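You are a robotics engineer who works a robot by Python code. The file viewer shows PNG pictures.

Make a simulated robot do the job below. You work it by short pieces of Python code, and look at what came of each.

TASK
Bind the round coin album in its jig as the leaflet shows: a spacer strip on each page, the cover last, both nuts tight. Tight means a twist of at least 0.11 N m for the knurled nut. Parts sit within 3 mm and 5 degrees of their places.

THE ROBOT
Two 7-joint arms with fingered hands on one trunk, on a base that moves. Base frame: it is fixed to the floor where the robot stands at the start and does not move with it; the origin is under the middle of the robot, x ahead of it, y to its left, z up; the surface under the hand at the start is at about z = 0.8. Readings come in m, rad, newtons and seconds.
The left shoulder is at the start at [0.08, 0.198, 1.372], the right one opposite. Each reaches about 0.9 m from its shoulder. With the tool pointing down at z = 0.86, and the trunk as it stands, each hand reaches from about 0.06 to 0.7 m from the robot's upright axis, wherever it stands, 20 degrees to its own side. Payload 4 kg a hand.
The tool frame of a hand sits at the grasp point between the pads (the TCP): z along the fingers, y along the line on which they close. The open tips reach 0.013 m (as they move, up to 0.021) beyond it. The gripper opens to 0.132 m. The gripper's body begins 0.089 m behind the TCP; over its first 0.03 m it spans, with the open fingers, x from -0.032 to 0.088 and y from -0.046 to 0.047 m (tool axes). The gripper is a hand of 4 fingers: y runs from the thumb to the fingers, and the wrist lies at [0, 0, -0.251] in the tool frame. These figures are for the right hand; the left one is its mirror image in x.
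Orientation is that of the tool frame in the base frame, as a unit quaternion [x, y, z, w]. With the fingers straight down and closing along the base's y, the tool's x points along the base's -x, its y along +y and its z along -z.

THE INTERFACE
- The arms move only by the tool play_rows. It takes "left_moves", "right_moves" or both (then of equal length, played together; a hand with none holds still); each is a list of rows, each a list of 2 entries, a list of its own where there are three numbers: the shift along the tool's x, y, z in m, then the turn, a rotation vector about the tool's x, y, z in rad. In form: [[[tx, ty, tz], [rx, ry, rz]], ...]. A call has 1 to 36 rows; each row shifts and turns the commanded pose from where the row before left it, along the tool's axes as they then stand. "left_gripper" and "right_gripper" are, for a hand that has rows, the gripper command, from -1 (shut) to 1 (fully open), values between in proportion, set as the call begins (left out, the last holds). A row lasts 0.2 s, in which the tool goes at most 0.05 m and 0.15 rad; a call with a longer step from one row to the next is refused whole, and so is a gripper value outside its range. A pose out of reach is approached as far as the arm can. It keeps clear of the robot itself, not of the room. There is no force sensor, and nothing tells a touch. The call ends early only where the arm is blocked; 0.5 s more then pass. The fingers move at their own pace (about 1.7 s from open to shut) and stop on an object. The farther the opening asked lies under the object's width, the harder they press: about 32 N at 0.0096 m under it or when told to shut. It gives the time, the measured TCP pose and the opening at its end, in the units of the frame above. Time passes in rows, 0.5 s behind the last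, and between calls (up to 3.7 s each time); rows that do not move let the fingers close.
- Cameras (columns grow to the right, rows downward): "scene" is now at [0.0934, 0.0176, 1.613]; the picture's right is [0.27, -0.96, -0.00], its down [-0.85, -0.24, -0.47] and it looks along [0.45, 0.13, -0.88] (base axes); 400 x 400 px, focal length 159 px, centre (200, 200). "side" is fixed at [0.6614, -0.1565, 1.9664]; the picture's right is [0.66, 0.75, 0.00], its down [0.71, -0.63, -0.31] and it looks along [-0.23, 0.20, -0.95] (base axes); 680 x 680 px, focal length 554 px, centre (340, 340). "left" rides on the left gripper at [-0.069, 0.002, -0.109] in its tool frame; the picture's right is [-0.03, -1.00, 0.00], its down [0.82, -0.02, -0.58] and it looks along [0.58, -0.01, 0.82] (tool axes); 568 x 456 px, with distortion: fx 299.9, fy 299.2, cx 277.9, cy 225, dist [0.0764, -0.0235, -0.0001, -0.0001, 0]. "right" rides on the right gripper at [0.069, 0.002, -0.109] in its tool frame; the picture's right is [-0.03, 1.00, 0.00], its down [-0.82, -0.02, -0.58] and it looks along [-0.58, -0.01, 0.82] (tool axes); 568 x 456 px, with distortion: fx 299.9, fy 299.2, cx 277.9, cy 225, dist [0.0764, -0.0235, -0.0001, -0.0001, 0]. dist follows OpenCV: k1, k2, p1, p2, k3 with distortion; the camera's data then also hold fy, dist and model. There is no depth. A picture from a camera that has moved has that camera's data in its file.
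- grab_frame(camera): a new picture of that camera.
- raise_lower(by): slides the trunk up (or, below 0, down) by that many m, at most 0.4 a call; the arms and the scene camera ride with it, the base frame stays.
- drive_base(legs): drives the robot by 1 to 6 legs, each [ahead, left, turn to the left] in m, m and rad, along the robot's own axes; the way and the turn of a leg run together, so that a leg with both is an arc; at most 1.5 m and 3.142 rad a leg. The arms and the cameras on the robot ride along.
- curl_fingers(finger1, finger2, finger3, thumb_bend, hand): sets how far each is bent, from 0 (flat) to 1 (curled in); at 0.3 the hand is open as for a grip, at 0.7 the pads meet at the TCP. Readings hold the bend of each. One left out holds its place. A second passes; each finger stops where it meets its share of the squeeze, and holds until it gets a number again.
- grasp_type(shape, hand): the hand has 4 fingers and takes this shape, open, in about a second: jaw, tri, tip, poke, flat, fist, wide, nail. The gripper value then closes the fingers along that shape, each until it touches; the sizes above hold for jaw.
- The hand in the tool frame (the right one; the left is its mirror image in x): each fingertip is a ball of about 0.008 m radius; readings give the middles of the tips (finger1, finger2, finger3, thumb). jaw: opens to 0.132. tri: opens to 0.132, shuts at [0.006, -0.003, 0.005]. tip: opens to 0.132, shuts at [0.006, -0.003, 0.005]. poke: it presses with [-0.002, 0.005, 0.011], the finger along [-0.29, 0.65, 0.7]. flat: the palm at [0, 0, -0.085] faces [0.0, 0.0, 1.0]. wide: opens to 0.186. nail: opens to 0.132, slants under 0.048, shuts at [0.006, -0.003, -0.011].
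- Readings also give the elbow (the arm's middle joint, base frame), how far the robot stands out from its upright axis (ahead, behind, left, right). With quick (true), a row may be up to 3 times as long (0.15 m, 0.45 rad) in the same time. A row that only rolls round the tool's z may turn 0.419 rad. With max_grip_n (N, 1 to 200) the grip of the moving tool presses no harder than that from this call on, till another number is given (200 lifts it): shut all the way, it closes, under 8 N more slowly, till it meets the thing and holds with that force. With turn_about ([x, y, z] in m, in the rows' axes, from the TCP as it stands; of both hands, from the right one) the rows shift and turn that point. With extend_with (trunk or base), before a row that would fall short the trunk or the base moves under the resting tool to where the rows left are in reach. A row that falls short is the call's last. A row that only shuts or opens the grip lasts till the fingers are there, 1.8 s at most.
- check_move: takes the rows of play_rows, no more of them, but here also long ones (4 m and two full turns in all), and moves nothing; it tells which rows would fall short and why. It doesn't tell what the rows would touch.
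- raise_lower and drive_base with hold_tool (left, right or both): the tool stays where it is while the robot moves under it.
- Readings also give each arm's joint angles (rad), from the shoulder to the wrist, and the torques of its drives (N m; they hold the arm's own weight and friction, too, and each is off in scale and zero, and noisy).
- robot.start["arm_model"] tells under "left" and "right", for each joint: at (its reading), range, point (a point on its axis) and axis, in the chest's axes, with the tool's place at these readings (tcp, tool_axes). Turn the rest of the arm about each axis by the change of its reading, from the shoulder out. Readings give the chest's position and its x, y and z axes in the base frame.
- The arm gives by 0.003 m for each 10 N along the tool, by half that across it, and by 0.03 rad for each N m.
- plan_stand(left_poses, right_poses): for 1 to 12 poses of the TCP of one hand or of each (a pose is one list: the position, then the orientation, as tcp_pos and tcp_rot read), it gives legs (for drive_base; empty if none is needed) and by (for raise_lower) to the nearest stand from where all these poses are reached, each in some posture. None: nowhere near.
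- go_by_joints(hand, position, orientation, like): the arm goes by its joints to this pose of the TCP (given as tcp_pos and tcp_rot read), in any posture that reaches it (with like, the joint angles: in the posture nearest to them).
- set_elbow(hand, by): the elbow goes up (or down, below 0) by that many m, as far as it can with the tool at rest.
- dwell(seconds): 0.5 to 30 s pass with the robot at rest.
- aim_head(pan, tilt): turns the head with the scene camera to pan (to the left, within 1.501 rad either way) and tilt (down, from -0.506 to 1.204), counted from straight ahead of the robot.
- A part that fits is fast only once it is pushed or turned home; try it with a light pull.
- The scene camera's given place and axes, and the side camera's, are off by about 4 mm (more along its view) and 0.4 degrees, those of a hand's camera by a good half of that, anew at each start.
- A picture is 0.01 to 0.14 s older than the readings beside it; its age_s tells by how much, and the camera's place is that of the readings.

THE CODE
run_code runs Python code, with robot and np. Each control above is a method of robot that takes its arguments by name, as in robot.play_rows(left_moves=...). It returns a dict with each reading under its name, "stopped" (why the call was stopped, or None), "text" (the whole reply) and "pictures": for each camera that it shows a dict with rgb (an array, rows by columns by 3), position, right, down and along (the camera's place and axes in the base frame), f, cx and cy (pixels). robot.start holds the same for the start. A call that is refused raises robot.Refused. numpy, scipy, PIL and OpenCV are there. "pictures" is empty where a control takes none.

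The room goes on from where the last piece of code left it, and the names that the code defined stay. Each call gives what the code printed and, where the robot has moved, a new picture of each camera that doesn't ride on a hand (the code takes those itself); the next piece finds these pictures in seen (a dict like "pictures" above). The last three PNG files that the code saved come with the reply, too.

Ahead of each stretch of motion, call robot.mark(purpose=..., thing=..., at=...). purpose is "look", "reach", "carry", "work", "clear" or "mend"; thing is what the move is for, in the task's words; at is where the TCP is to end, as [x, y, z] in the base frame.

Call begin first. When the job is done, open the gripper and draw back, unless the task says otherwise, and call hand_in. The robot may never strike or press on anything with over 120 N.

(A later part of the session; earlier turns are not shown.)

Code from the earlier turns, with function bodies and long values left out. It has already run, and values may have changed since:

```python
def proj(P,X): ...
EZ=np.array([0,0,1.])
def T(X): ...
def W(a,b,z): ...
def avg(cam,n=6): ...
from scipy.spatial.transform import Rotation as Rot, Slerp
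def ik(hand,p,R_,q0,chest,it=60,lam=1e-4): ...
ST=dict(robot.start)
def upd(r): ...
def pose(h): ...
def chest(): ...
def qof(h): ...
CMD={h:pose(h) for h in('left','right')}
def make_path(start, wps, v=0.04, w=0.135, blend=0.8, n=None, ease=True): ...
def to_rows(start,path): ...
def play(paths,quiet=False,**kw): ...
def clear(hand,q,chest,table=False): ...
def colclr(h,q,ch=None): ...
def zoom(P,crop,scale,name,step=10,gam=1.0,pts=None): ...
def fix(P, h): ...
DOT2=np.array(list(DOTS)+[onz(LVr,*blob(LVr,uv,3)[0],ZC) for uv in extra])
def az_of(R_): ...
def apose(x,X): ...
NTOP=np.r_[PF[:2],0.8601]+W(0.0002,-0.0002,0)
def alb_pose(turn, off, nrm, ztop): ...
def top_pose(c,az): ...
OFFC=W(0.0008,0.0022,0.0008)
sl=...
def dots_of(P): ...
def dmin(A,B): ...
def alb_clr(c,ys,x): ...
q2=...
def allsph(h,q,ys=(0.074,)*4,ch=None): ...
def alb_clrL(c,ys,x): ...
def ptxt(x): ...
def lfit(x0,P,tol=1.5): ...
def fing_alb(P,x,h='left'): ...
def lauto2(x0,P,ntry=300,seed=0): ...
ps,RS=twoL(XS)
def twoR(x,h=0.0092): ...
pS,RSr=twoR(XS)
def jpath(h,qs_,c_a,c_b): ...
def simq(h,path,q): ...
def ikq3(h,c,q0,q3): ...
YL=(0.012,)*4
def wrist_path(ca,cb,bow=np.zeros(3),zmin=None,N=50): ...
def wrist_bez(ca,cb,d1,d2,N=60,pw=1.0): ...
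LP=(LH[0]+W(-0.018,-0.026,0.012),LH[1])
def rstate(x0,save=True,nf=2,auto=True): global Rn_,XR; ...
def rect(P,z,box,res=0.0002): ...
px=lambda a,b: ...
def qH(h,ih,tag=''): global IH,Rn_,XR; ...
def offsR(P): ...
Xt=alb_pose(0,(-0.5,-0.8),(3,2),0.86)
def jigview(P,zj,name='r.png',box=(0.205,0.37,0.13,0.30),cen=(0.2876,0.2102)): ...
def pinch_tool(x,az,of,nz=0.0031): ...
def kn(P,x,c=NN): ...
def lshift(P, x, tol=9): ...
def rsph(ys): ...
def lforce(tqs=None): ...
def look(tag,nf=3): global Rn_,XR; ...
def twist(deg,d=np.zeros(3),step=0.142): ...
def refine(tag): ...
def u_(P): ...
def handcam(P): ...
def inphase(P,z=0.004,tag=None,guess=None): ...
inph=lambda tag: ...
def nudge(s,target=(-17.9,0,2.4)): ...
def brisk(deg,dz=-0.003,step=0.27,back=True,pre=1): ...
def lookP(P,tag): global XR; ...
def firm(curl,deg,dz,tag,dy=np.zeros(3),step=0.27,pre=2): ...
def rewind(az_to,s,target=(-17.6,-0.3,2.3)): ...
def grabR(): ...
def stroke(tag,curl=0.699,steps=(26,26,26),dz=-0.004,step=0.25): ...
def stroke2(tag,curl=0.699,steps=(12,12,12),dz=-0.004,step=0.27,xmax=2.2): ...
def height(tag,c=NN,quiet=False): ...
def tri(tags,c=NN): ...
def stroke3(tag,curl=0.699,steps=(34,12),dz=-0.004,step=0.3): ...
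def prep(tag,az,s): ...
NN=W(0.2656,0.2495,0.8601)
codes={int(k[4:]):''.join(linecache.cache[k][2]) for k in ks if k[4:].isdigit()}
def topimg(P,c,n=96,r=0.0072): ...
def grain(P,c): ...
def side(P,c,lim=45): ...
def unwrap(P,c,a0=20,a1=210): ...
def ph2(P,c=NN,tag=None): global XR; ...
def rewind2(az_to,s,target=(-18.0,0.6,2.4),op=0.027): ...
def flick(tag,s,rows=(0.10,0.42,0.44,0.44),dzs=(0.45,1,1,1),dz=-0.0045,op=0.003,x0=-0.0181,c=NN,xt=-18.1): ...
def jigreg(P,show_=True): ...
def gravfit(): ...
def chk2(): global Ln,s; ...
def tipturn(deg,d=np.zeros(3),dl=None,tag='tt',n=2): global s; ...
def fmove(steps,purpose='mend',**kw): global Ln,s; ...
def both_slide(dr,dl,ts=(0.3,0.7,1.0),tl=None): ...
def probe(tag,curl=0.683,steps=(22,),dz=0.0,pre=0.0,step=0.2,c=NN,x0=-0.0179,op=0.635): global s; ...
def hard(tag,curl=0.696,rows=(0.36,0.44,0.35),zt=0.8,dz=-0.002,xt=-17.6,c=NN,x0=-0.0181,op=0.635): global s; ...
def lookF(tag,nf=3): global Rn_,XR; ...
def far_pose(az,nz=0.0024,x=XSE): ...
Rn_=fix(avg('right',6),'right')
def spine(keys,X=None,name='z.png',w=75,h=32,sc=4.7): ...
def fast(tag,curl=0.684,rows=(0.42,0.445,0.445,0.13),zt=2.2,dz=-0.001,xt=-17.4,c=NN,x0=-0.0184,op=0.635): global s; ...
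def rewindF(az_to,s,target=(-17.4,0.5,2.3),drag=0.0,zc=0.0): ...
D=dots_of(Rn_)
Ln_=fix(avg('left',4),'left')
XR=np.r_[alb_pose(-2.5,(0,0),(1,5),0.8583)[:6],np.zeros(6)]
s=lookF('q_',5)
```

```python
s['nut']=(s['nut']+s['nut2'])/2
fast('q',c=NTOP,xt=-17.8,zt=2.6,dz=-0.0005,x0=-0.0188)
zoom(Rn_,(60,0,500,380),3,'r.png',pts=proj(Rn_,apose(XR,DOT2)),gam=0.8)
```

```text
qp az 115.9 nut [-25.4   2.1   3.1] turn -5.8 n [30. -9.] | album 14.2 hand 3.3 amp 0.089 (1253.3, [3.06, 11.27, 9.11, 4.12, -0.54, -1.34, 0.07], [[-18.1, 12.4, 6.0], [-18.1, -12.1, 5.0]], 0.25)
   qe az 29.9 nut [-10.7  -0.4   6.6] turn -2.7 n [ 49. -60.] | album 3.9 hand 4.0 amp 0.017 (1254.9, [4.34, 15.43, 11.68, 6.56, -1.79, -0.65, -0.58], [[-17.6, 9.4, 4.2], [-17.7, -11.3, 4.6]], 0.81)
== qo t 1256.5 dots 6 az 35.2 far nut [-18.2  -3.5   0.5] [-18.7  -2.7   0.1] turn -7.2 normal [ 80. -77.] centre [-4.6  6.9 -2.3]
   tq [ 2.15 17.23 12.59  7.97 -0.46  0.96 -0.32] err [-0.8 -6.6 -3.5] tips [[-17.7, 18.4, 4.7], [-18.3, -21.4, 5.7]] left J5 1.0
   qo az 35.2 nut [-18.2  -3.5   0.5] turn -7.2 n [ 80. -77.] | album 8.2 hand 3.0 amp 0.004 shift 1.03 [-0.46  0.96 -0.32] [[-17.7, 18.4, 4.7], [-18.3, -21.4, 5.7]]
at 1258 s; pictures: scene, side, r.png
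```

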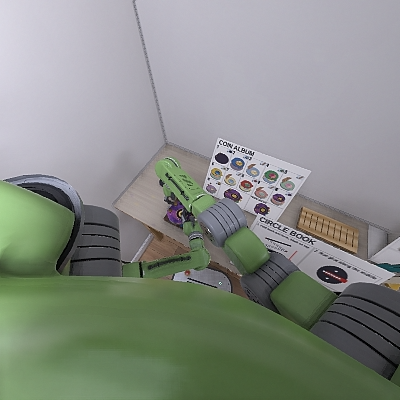

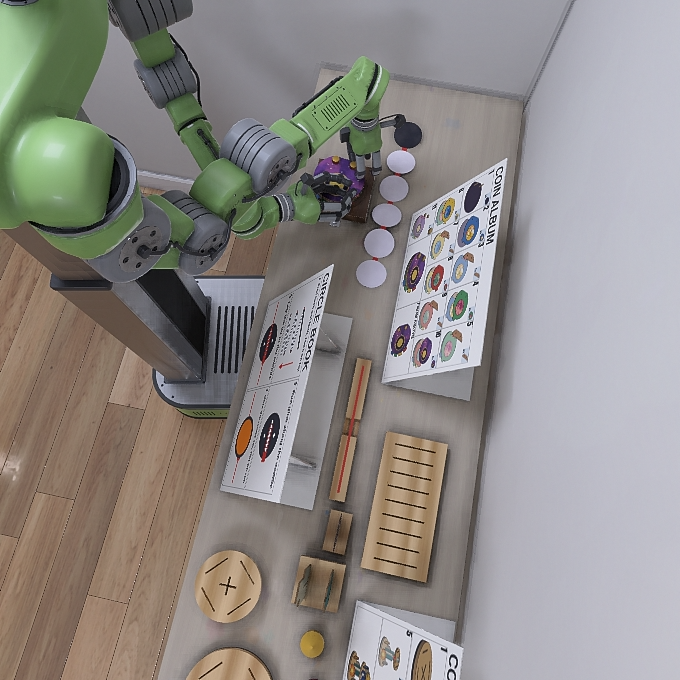

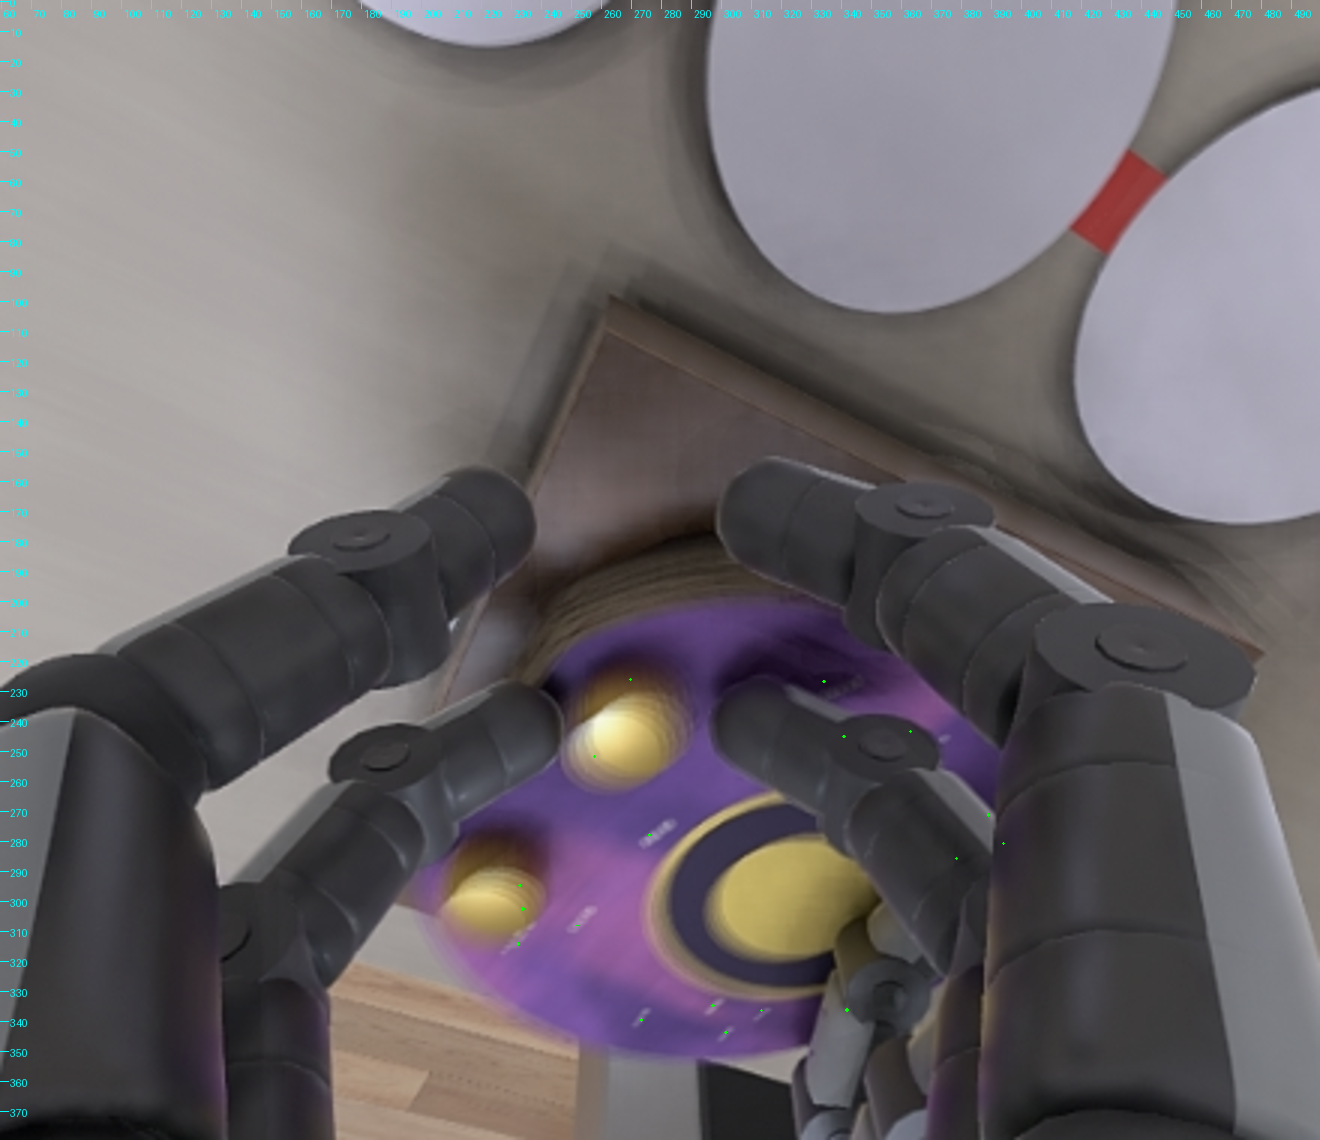

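```python
XR=np.r_[alb_pose(-2.5,(0,0),(1,5),0.8583)[:6],np.zeros(6)]
Rn_=fix(avg('right',3),'right')
s=lookF('q2',5);ph2(Rn_,NTOP,tag='q2')
zoom(Rn_,(60,0,500,380),3,'r.png',pts=proj(Rn_,apose(XR,DOT2)),gam=0.8)
print(ST['time'],ST['right_joint torques'],ST['left_joint torques'])
```

```text
== q2 t 1256.5 dots 3 az 26.3 far nut [-27.3   4.2   3.9] [-26.8   5.3   4.4] turn 1.1 normal [49. 77.] centre [ -4.2 -10.1  -0.8]
   tq [ 2.15 17.23 12.59  7.97 -0.46  0.96 -0.32] err [-0.8 -6.6 -3.5] tips [[-17.7, 18.4, 4.7], [-18.3, -21.4, 5.7]] left J5 1.0
   q2 az 24.6 nut [-27.6  -7.9   0. ] turn 2.9 n [41. 65.] | album 10.9 hand 1.3 amp 0.003 shift 1.18 [-0.46  0.96 -0.32] [[-17.7, 18.4, 4.7], [-18.3, -21.4, 5.7]]
1256.5 [2.15, 17.23, 12.59, 7.97, -0.46, 0.96, -0.32] [-0.37, -2.29, 4.93, 3.23, 1.0, 0.32, 0.02]
at 1263 s; pictures: r.png
```

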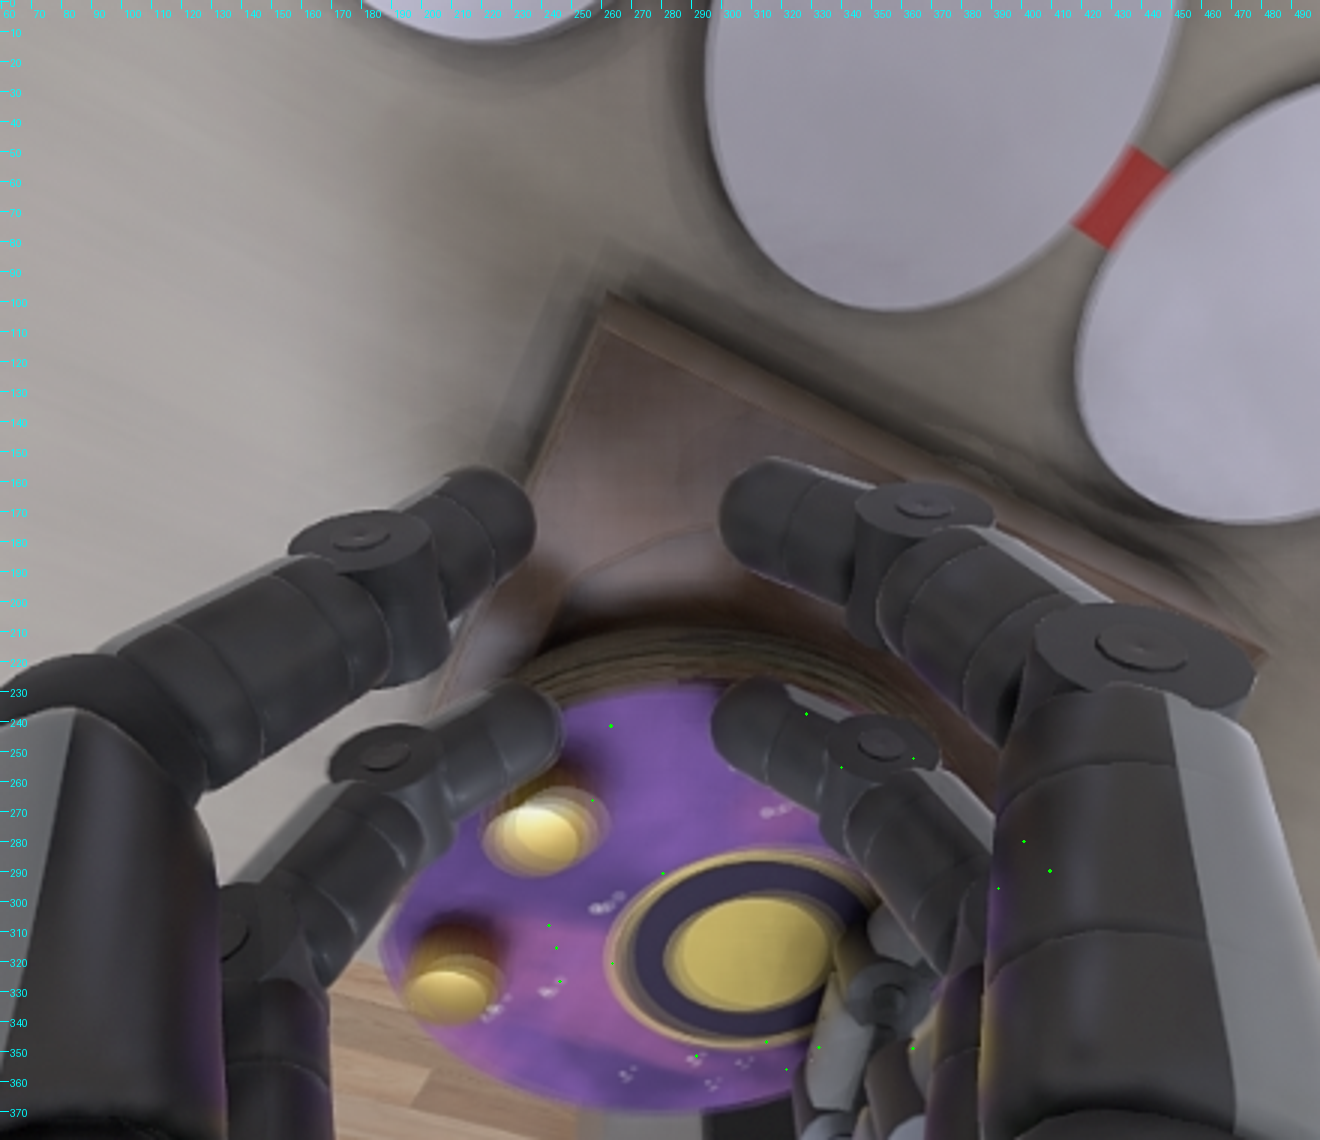

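```python
P1=grabR();
Pl=robot.grab_frame(camera='left');Pl_=Pl['pictures']['left']
Ps=robot.grab_frame(camera='side')['pictures']['side']
P2=grabR()
from PIL import Image
im=np.hstack([P1['rgb'],P2['rgb']]);Image.fromarray(im.astype(np.uint8)).resize((1704,684),Image.LANCZOS).save('r.png')
Image.fromarray(Pl_['rgb']).resize((1136,912),Image.LANCZOS).save('l.png')
Image.fromarray(Ps['rgb'][110:270,270:430]).resize((960,960),Image.LANCZOS).save('s.png')
print({k:Pl[k] for k in Pl if k.endswith('torques') or k in('time','left_fingertips','right_fingertips')})
```

```text
{}
at 1268 s; pictures: r.png, l.png, s.png
```

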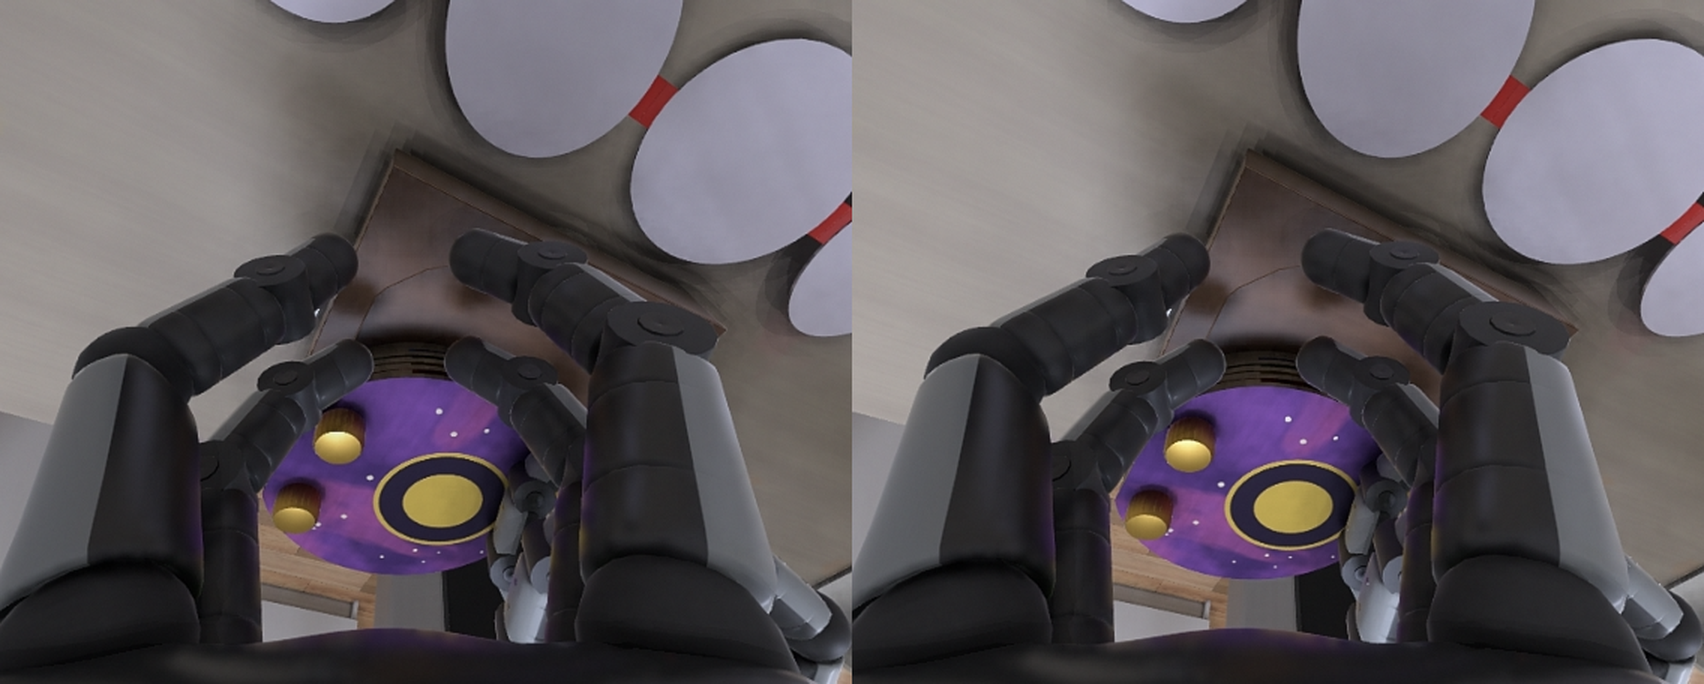

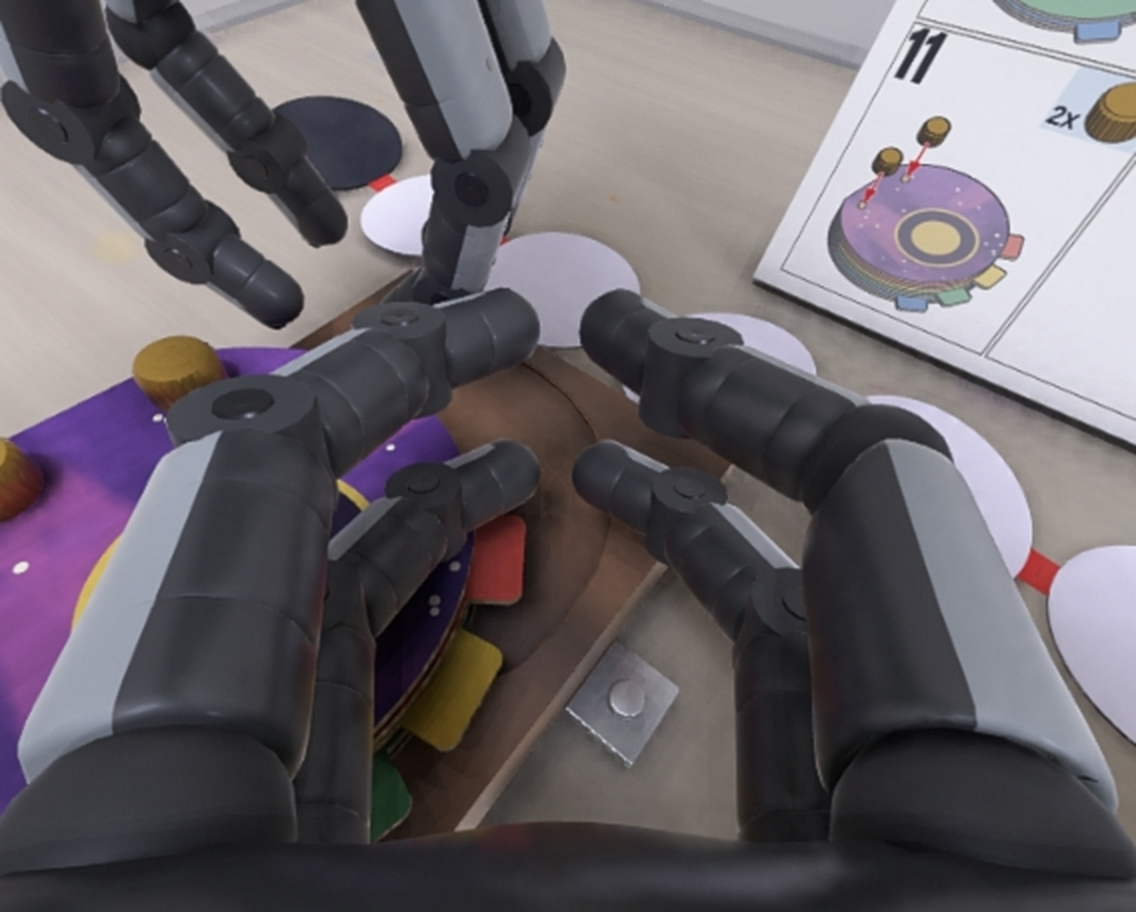

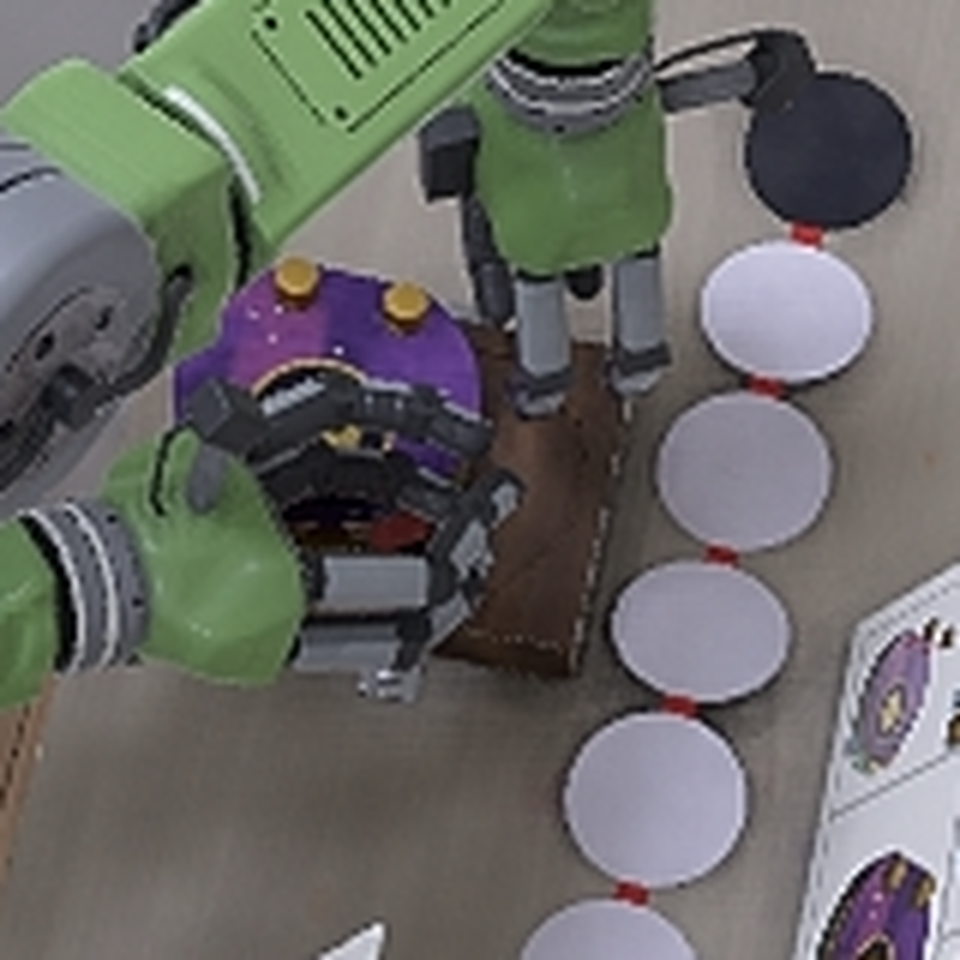

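```python
r=upd(robot.dwell(seconds=0.5));P3=grabR();lforce();print(ST['time'],ST['left_joint torques'],ST['right_joint torques'])
def ray_z(P,uv,z):
    d=P['along']+P['right']*(uv[0]-P['cx'])/P['f']+P['down']*(uv[1]-P['cy'])/P['f'];d=np.array(d);p=np.array(P['position']);return p+d*(z-p[2])/d[2]
Ps={k:(np.array(v) if k in('along','right','down','position') else v) for k,v in Ps.items()}
for uv in ((319.5,155.8),(337.5,160.3)): print(T(ray_z(Ps,uv,0.862)))
im=np.hstack([P2['rgb'],P3['rgb']]);Image.fromarray(im.astype(np.uint8)).resize((1704,684),Image.LANCZOS).save('r.png')
for P in (P2,P3):
    try:
        x0=np.r_[alb_pose(-3,(-35,10),(0,0),0.861)[:6],np.zeros(6)]
        x=lauto2(x0,P,ntry=200);x=lfit(x,P);ptxt(x);fing_alb(P,x,'left');fing_alb(P,x,'right');XQ=x
    except Exception as e: print('fit failed',repr(e))
```

```text
left presses [-2.1 -0.9 -2.4] dtq [ 0.04 -0.42 -1.32 -0.67  0.81  0.32  0.09] tips [[-18.4, 11.5, 5.1], [18.2, 11.9, 4.6], [17.6, -12.0, 5.7], [-19.7, -11.5, 5.6]]
1272.1 [0.43, -0.9, 6.38, 4.45, -0.18, 0.02, 0.08] [1.15, 16.32, 12.24, 6.78, 0.05, -0.1, -0.05]
[0.2261 0.265  0.862 ]
[0.27   0.2613 0.862 ]
matched 11 of 54
dots 12 rms 0.15
centre [0.2445 0.2184 0.8496] normal [46. -6.] turn -1.7
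tips in album frame (a,b,z,r) [[70.8, 22.8, 5.8, 74.3], [102.8, 40.3, 8.1, 110.4], [90.7, 60.9, 6.3, 109.2], [58.4, 42.2, 4.6, 72.1]] z [0.8523 0.8532 0.8521 0.8518]
tips in album frame (a,b,z,r) [[106.6, 33.2, 8.7, 111.6], [75.0, 16.3, 5.1, 76.8], [56.4, 49.8, 3.5, 75.3], [87.8, 68.0, 7.8, 111.0]] z [0.8536 0.8514 0.8508 0.8537]
matched 11 of 54
dots 11 rms 0.15
centre [0.228  0.2128 0.8488] normal [5. 1.] turn -0.1
tips in album frame (a,b,z,r) [[88.0, 26.4, 3.9, 91.9], [120.6, 43.0, 5.0, 128.1], [109.0, 63.9, 3.9, 126.4], [76.2, 46.2, 3.4, 89.1]] z [0.8523 0.8532 0.8521 0.8518]
tips in album frame (a,b,z,r) [[124.2, 35.8, 5.4, 129.3], [92.1, 19.8, 3.0, 94.2], [74.4, 53.8, 2.4, 91.8], [106.4, 71.1, 5.5, 127.9]] z [0.8536 0.8514 0.8508 0.8537]
at 1272 s; pictures: scene, side, r.png
```

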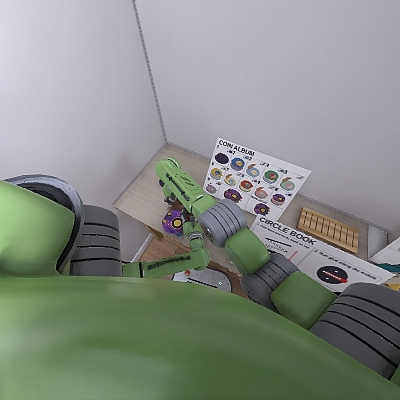

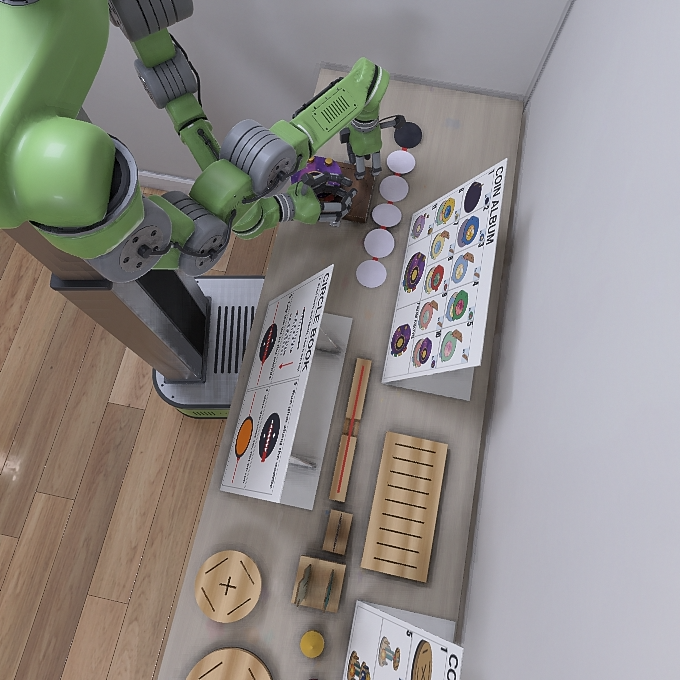

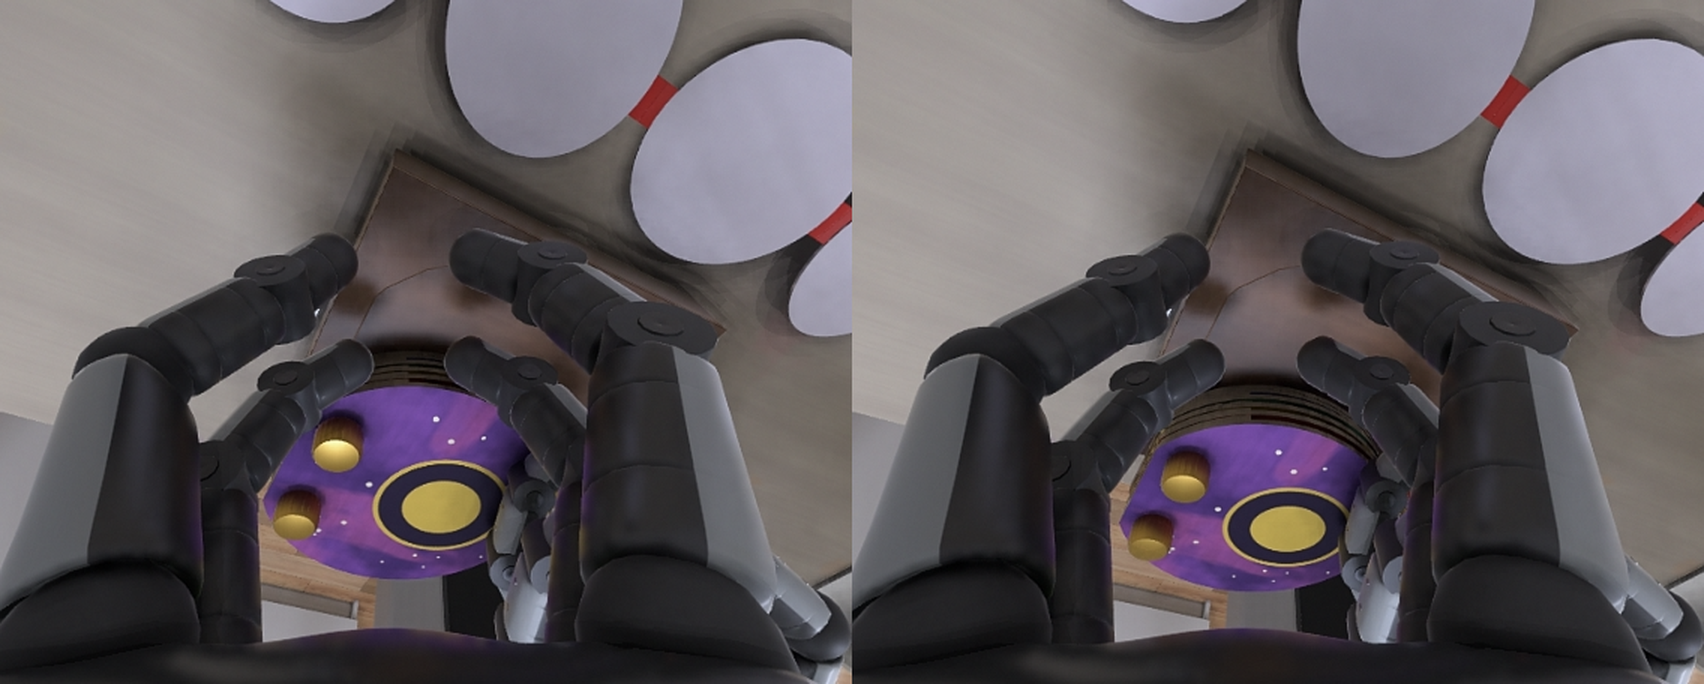

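```python
cl=CMD['left'];pl=[(cl[0]+EZ*z,cl[1]) for z in (0.010,0.016)]
robot.mark(purpose='mend',thing='coin album',at=[float(v) for v in pl[-1][0]])
r=play({'left':pl},quiet=True);print(r['stopped'],ST['time'],ST['left_joint torques'])
P4=grabR();P5=grabR()
im=np.hstack([P4['rgb'],P5['rgb']]);Image.fromarray(im.astype(np.uint8)).resize((1704,684),Image.LANCZOS).save('r.png')
for P in (P4,P5):
    try:
        x=lauto2([XQ,np.r_[alb_pose(0,(-70,0),(0,0),0.861)[:6],np.zeros(6)]],P,ntry=200);x=lfit(x,P);ptxt(x);XQ2=x
    except Exception as e: print('fit failed',repr(e))
Ps=robot.grab_frame(camera='side')['pictures']['side'];Image.fromarray(Ps['rgb'][110:270,250:410]).resize((960,960),Image.LANCZOS).save('s.png')
```

```text
None 1273.4 [0.46, -0.16, 7.45, 5.11, -1.11, -0.15, 0.03]
matched 12 of 63
dots 12 rms 0.18
centre [0.2259 0.2121 0.8482] normal [-0. -2.] turn -0.5
matched 12 of 61
dots 12 rms 0.18
centre [0.2259 0.2121 0.8482] normal [-0. -2.] turn -0.5
at 1273 s; pictures: scene, side, r.png, s.png
```

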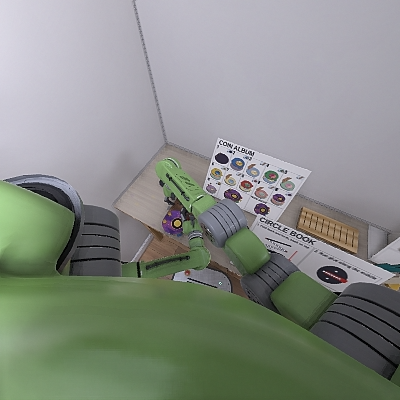

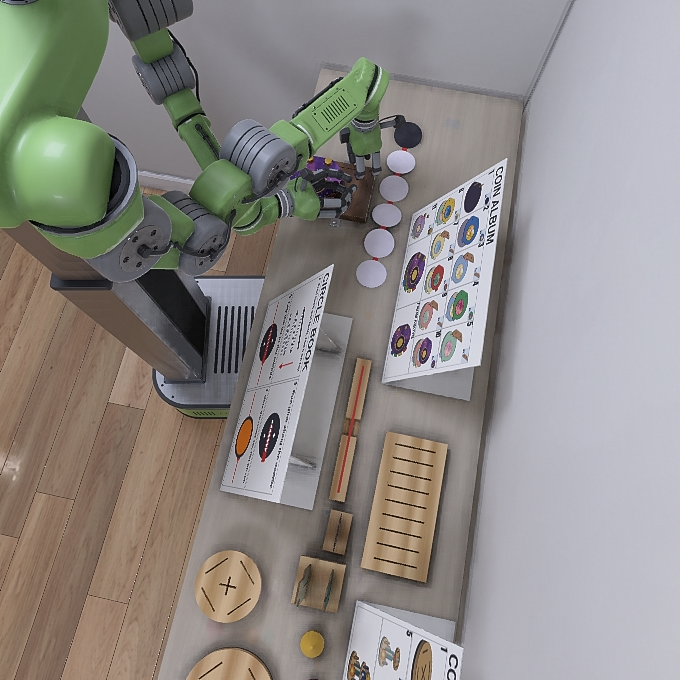

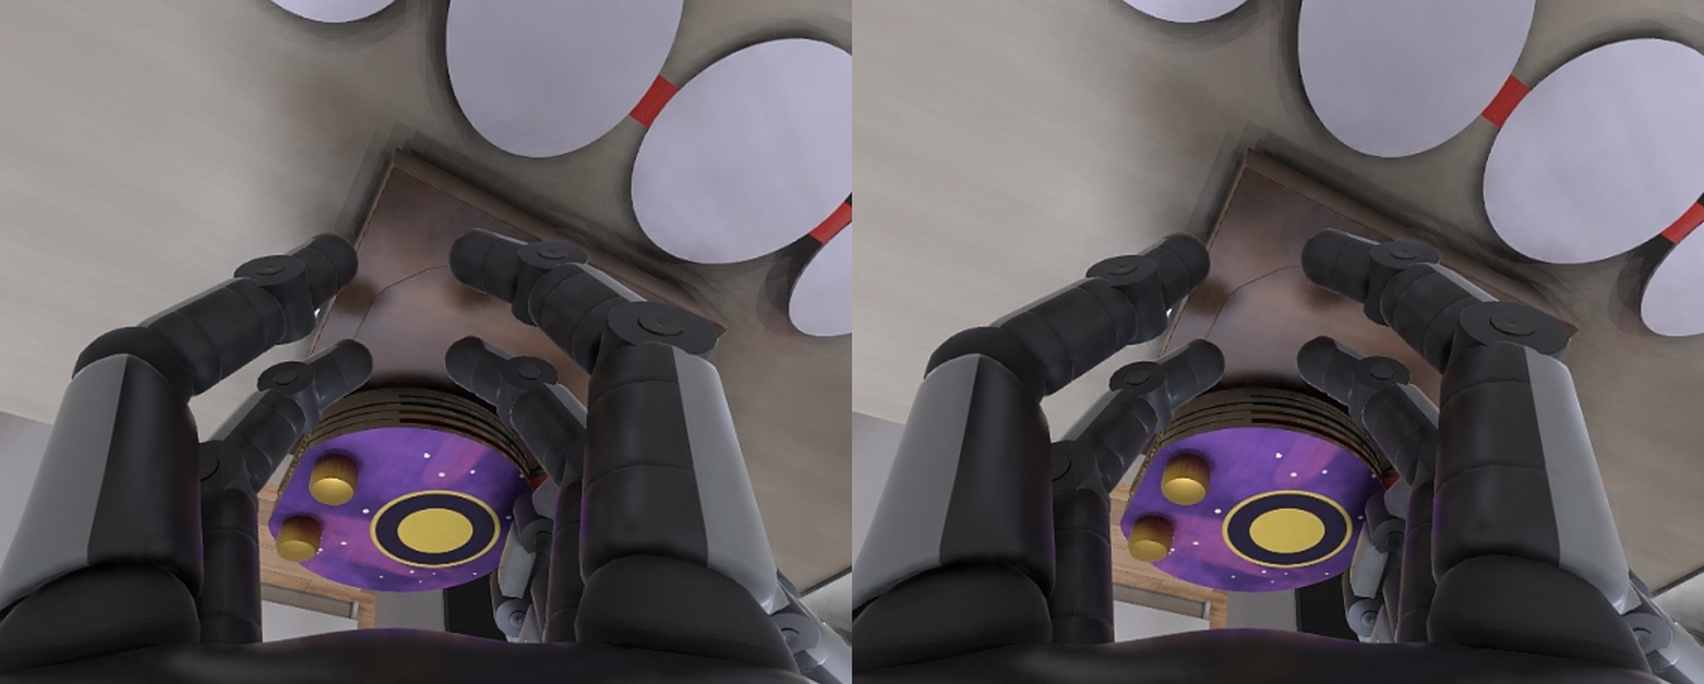

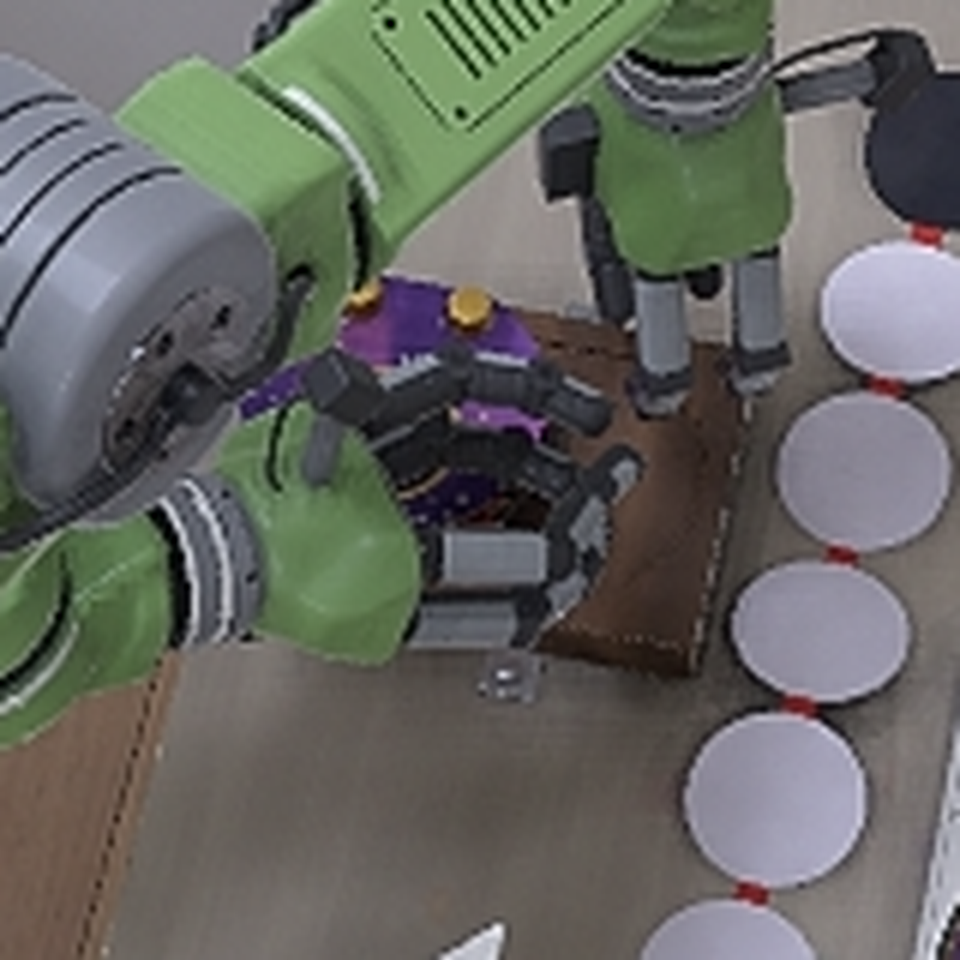

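```python
Rn_=fix(avg('right',8),'right');XR=lfit(XQ2,Rn_);ptxt(XR);XQ3=XR.copy()
Ln_=fix(avg('left',4),'left')
try:
    xl=lauto2(XR,Ln_,ntry=100);xl=lfit(xl,Ln_);ptxt(xl);fing_alb(Ln_,xl,'left')
except Exception as e: print(e)
ph2(Rn_,NTOP,tag='q3');ph2(Rn_,NN,tag='q3n');XR=XQ3.copy()
print([ (k,) for k,v in codes.items() if 'twoR' in v] if isinstance(codes,dict) else type(codes))
Image.fromarray(np.clip(Ln_['rgb'],0,255).astype(np.uint8)).resize((1136,912),Image.LANCZOS).save('l.png')
zoom(Rn_,(150,230,390,420),5,'r.png',gam=0.7)
```

```text
dots 12 rms 0.18
centre [0.2259 0.2121 0.8482] normal [-0. -2.] turn -0.5
matched -1 of 31
'NoneType' object is not subscriptable
   q3 az 28.0 nut [-72.8 -31.1  -2.9] turn -0.5 n [-0. -2.] | album 9.3 hand 11.3 amp 0.028 shift 0.40 [-0.01  0.   -0.03] [[-17.9, 19.2, 6.0], [-17.8, -19.1, 6.6]]
  q3n az 28.0 nut [-111.5  -51.3   -3.3] turn -0.5 n [-0. -2.] | album 14.4 hand 1.4 amp 0.011 shift 0.56 [-0.01  0.   -0.03] [[-17.9, 19.2, 6.0], [-17.8, -19.1, 6.6]]
[(455,), (461,), (464,)]
at 1273 s; pictures: l.png, r.png
```

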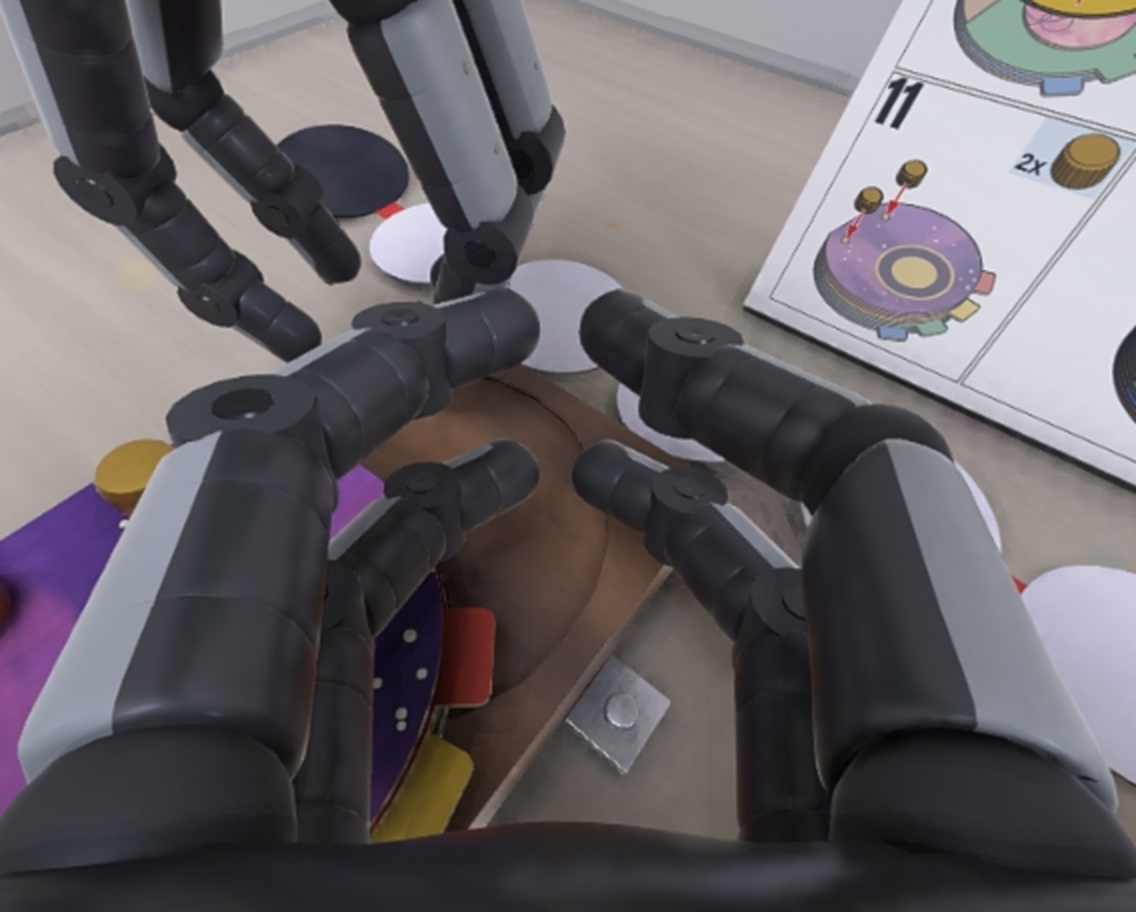

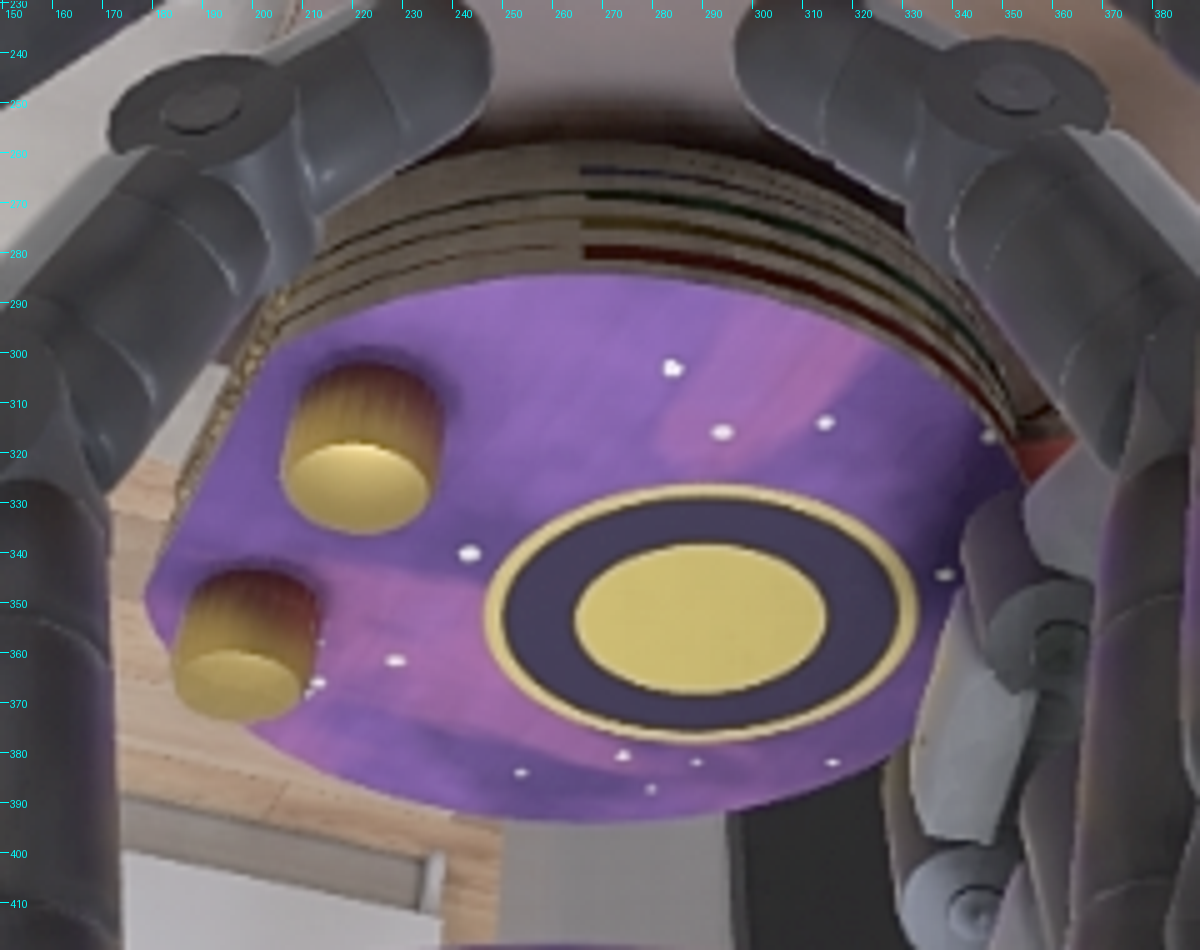

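```python
print(codes[466][1400:]);
print('OFFC',OFFC,'YL',YL,'LP',T(LP[0]),'CMD L',T(CMD['left'][0]),'pose L',T(pose('left')[0]),'CMD R',T(CMD['right'][0]),'pose R',T(pose('right')[0]),az_of(CMD['right'][1]))
pR,RR=twoR(XR);print(T(pR),az_of(RR),np.round(qof('right'),2),np.round(qof('left'),2))
print([ (k,robot.start['arm_model']['right'][k]) for k in robot.start['arm_model']['right'] if k!='joints'][:1] if isinstance(robot.start['arm_model']['right'],dict) else '')
```

```text
c0[1]@Rot.from_rotvec([0,0.008*s,0]).as_matrix()) for s in (0.2,0.55,0.85,1.0)]
print(Rot.from_rotvec(XR[:3]).apply(EZ)@(Rn_['toolR']@Rot.from_rotvec([0,0.008,0]).as_matrix()))
r=play({'right':pa},quiet=True);assert not r['stopped']
rstate(XR);IH=inhand(Rn_,XR)
OFFC [-0.0007  0.0022  0.0008] YL (0.012, 0.012, 0.012, 0.012) LP [0.2853 0.1433 0.8873] CMD L [0.3084 0.1671 0.886 ] pose L [0.3074 0.1677 0.8866] CMD R [0.3254 0.2602 0.8629] pose R [0.3273 0.2568 0.8603] 28.25734470962292
[0.2261 0.2516 0.8627] 179.97064800911193 [-0.9   0.52  0.85  0.02  0.49 -1.66  2.69] [-1.01 -1.03  1.07  1.24  1.36  1.67 -0.26]
[('at', [-0.1487, -0.98088, 1.62612, 1.40307, 1.89124, 2.8126, 0.46932])]
at 1273 s; pictures: none, as the robot has not moved
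```

```python
ch=chest();print(ST['right_shape'],ST['right_bend'],ST['right_grip_width'],ST['left_shape'])
XA=XQ3.copy();of=offsR(Rn_);print('of',np.round(1000*T(of[0]),1),np.round(Rot.from_matrix(of[1]).as_rotvec(),3))
pR,RR=twoR(XA);hovR=(pR+EZ*0.019+W(0.001,0,0),RR)
c0=CMD['right']
via1=(W(0.322,0.268,0.882),top_pose(np.zeros(3),60)[1]);via2=(W(0.275,0.268,0.886),top_pose(np.zeros(3),125)[1])
paR=make_path(c0,[via1,via2,hovR],blend=1.0);print(len(paR))
Ls=allsph('left',qof('left'),YL);qr=simq('right',paR,qof('right'))
print('L-R',[round(1000*float(dmin(allsph('right',q_,(0.023,)*4),Ls))) for q_ in qr])
print('album',[float(alb_clr(c,(0.023,)*4,XA)) for c in paR])
print('self',[round(float(clear('right',q_,ch)),3) for q_ in qr][::3],np.round(qr[-1],2))
Xt=alb_pose(0,(0,0),(0,0),0.8600);pS,RS=twoR(Xt)
sl=[(pR+(pS-pR)*t,RR) for t in np.linspace(0,1,7)];q2=simq('right',sl,qr[-1])
print('slide L-R',[round(1000*float(dmin(allsph('right',q_,(0.014,)*4),Ls))) for q_ in q2])
print('left vs album',[float(alb_clrL(pose('left'),YL,alb_pose(0,(-62*(1-t),0),(0,0),0.862))) for t in np.linspace(0,1,7)])
print(robot.check_move(right_moves=to_rows(c0,paR+[(pR,RR),(pS,RS)]))['text'][:600])
```

```text
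fingers [0.62, 0.63, 0.63, 0.62] 0.0258 jaw
of [ 1.5 -2.5 -5.3] [0.    0.012 0.013]
23
L-R [19, 22, 28, 34, 40, 45, 48, 51, 52, 47, 42, 38, 34, 29, 25, 21, 17, 14, 11, 10, 9, 9, 9]
album [27.2, 26.6, 26.2, 26.6, 27.4, 27.2, 25.5, 23.7, 20.9, 19.0, 17.7, 17.0, 16.6, 14.7, 13.4, 13.0, 13.9, 13.8, 12.3, 12.2, 13.0, 13.8, 13.8]
Traceback (most recent call last):
  File "code583", line 10, in <module>
    print('self',[round(float(clear('right',q_,ch)),3) for q_ in qr][::3],np.round(qr[-1],2))
                        ~~~~~^^^^^^^^^^^^^^^^^^^^^^
TypeError: float() argument must be a string or a real number, not 'tuple'
at 1273 s; pictures: none, as the robot has not moved
```

```python
A=allsph('right',qr[-1],(0.023,)*4);D=np.linalg.norm(A[0][:,None]-Ls[0][None],axis=2)-A[1][:,None]-Ls[1][None];i,j=np.unravel_index(D.argmin(),D.shape);print(i,j,len(A[0]),np.round(T(A[0][i]),3),np.round(T(Ls[0][j]),3))
print('self',[clear('right',q_,ch) for q_ in qr][::5],np.round(qr[-1],2))
Xt=alb_pose(0,(0,0),(0,0),0.8600);pS,RS=twoR(Xt)
sl=[(pR+(pS-pR)*t,RR) for t in np.linspace(0,1,7)];q2=simq('right',sl,qr[-1])
for dl in ((0,0,0),(0,-0.015,0.004),(-0.005,-0.02,0.005),(0.0,-0.025,0.005),(-0.023,-0.024,0.002)):
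    cL=(CMD['left'][0]+W(*dl),CMD['left'][1]);ql=ik('left',*cL,qof('left'),ch)[0];L2=allsph('left',ql,YL)
    print(dl,'hover',round(1000*float(dmin(A,L2))),'slide',[round(1000*float(dmin(allsph('right',q_,(0.016,)*4),L2))) for q_ in q2],'album',[float(alb_clrL(cL,YL,alb_pose(0,(-62*(1-t),0),(0,0),0.863))) for t in np.linspace(0,1,4)],clear('left',ql,ch),colclr('left',ql))
print(robot.check_move(right_moves=to_rows(c0,paR+[(pR,RR),(pS,RS)]))['text'][:600])
```

```text
63 15 117 [0.245 0.207 0.926] [0.255 0.179 0.918]
self [(0.108, 'table', 4), (0.125, 'table', 4), (0.129, 'table', 4), (0.129, 'table', 4), (0.126, 'table', 4)] [-1.06  0.2   0.95  0.49  0.67 -2.02  0.37]
(0, 0, 0) hover 10 slide [12, 9, 7, 5, 2, 3, 4] album [12.0, 8.1, 7.6, 7.6] (0.063, 'table', 4) 0.102
(0, -0.015, 0.004) hover 23 slide [27, 24, 22, 20, 18, 18, 19] album [18.2, 14.3, 11.6, 11.6] (0.067, 'table', 4) 0.101
(-0.005, -0.02, 0.005) hover 27 slide [31, 28, 26, 24, 23, 24, 24] album [19.1, 15.4, 12.6, 12.6] (0.068, 'table', 4) 0.103
(0.0, -0.025, 0.005) hover 33 slide [37, 34, 32, 29, 28, 28, 29] album [22.2, 17.5, 14.1, 12.6] (0.068, 'table', 4) 0.099
(-0.023, -0.024, 0.002) hover 30 slide [31, 28, 27, 28, 28, 26, 26] album [14.0, 10.6, 9.6, 9.6] (0.065, 'table', 4) 0.113
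every row is in reach
right fingertips at the last pose, as now bent (base frame): [[0.057, 0.376, 0.855], [0.086, 0.397, 0.854], [0.109, 0.366, 0.854], [0.081, 0.343, 0.854]]
at 1273 s; pictures: scene, side
```

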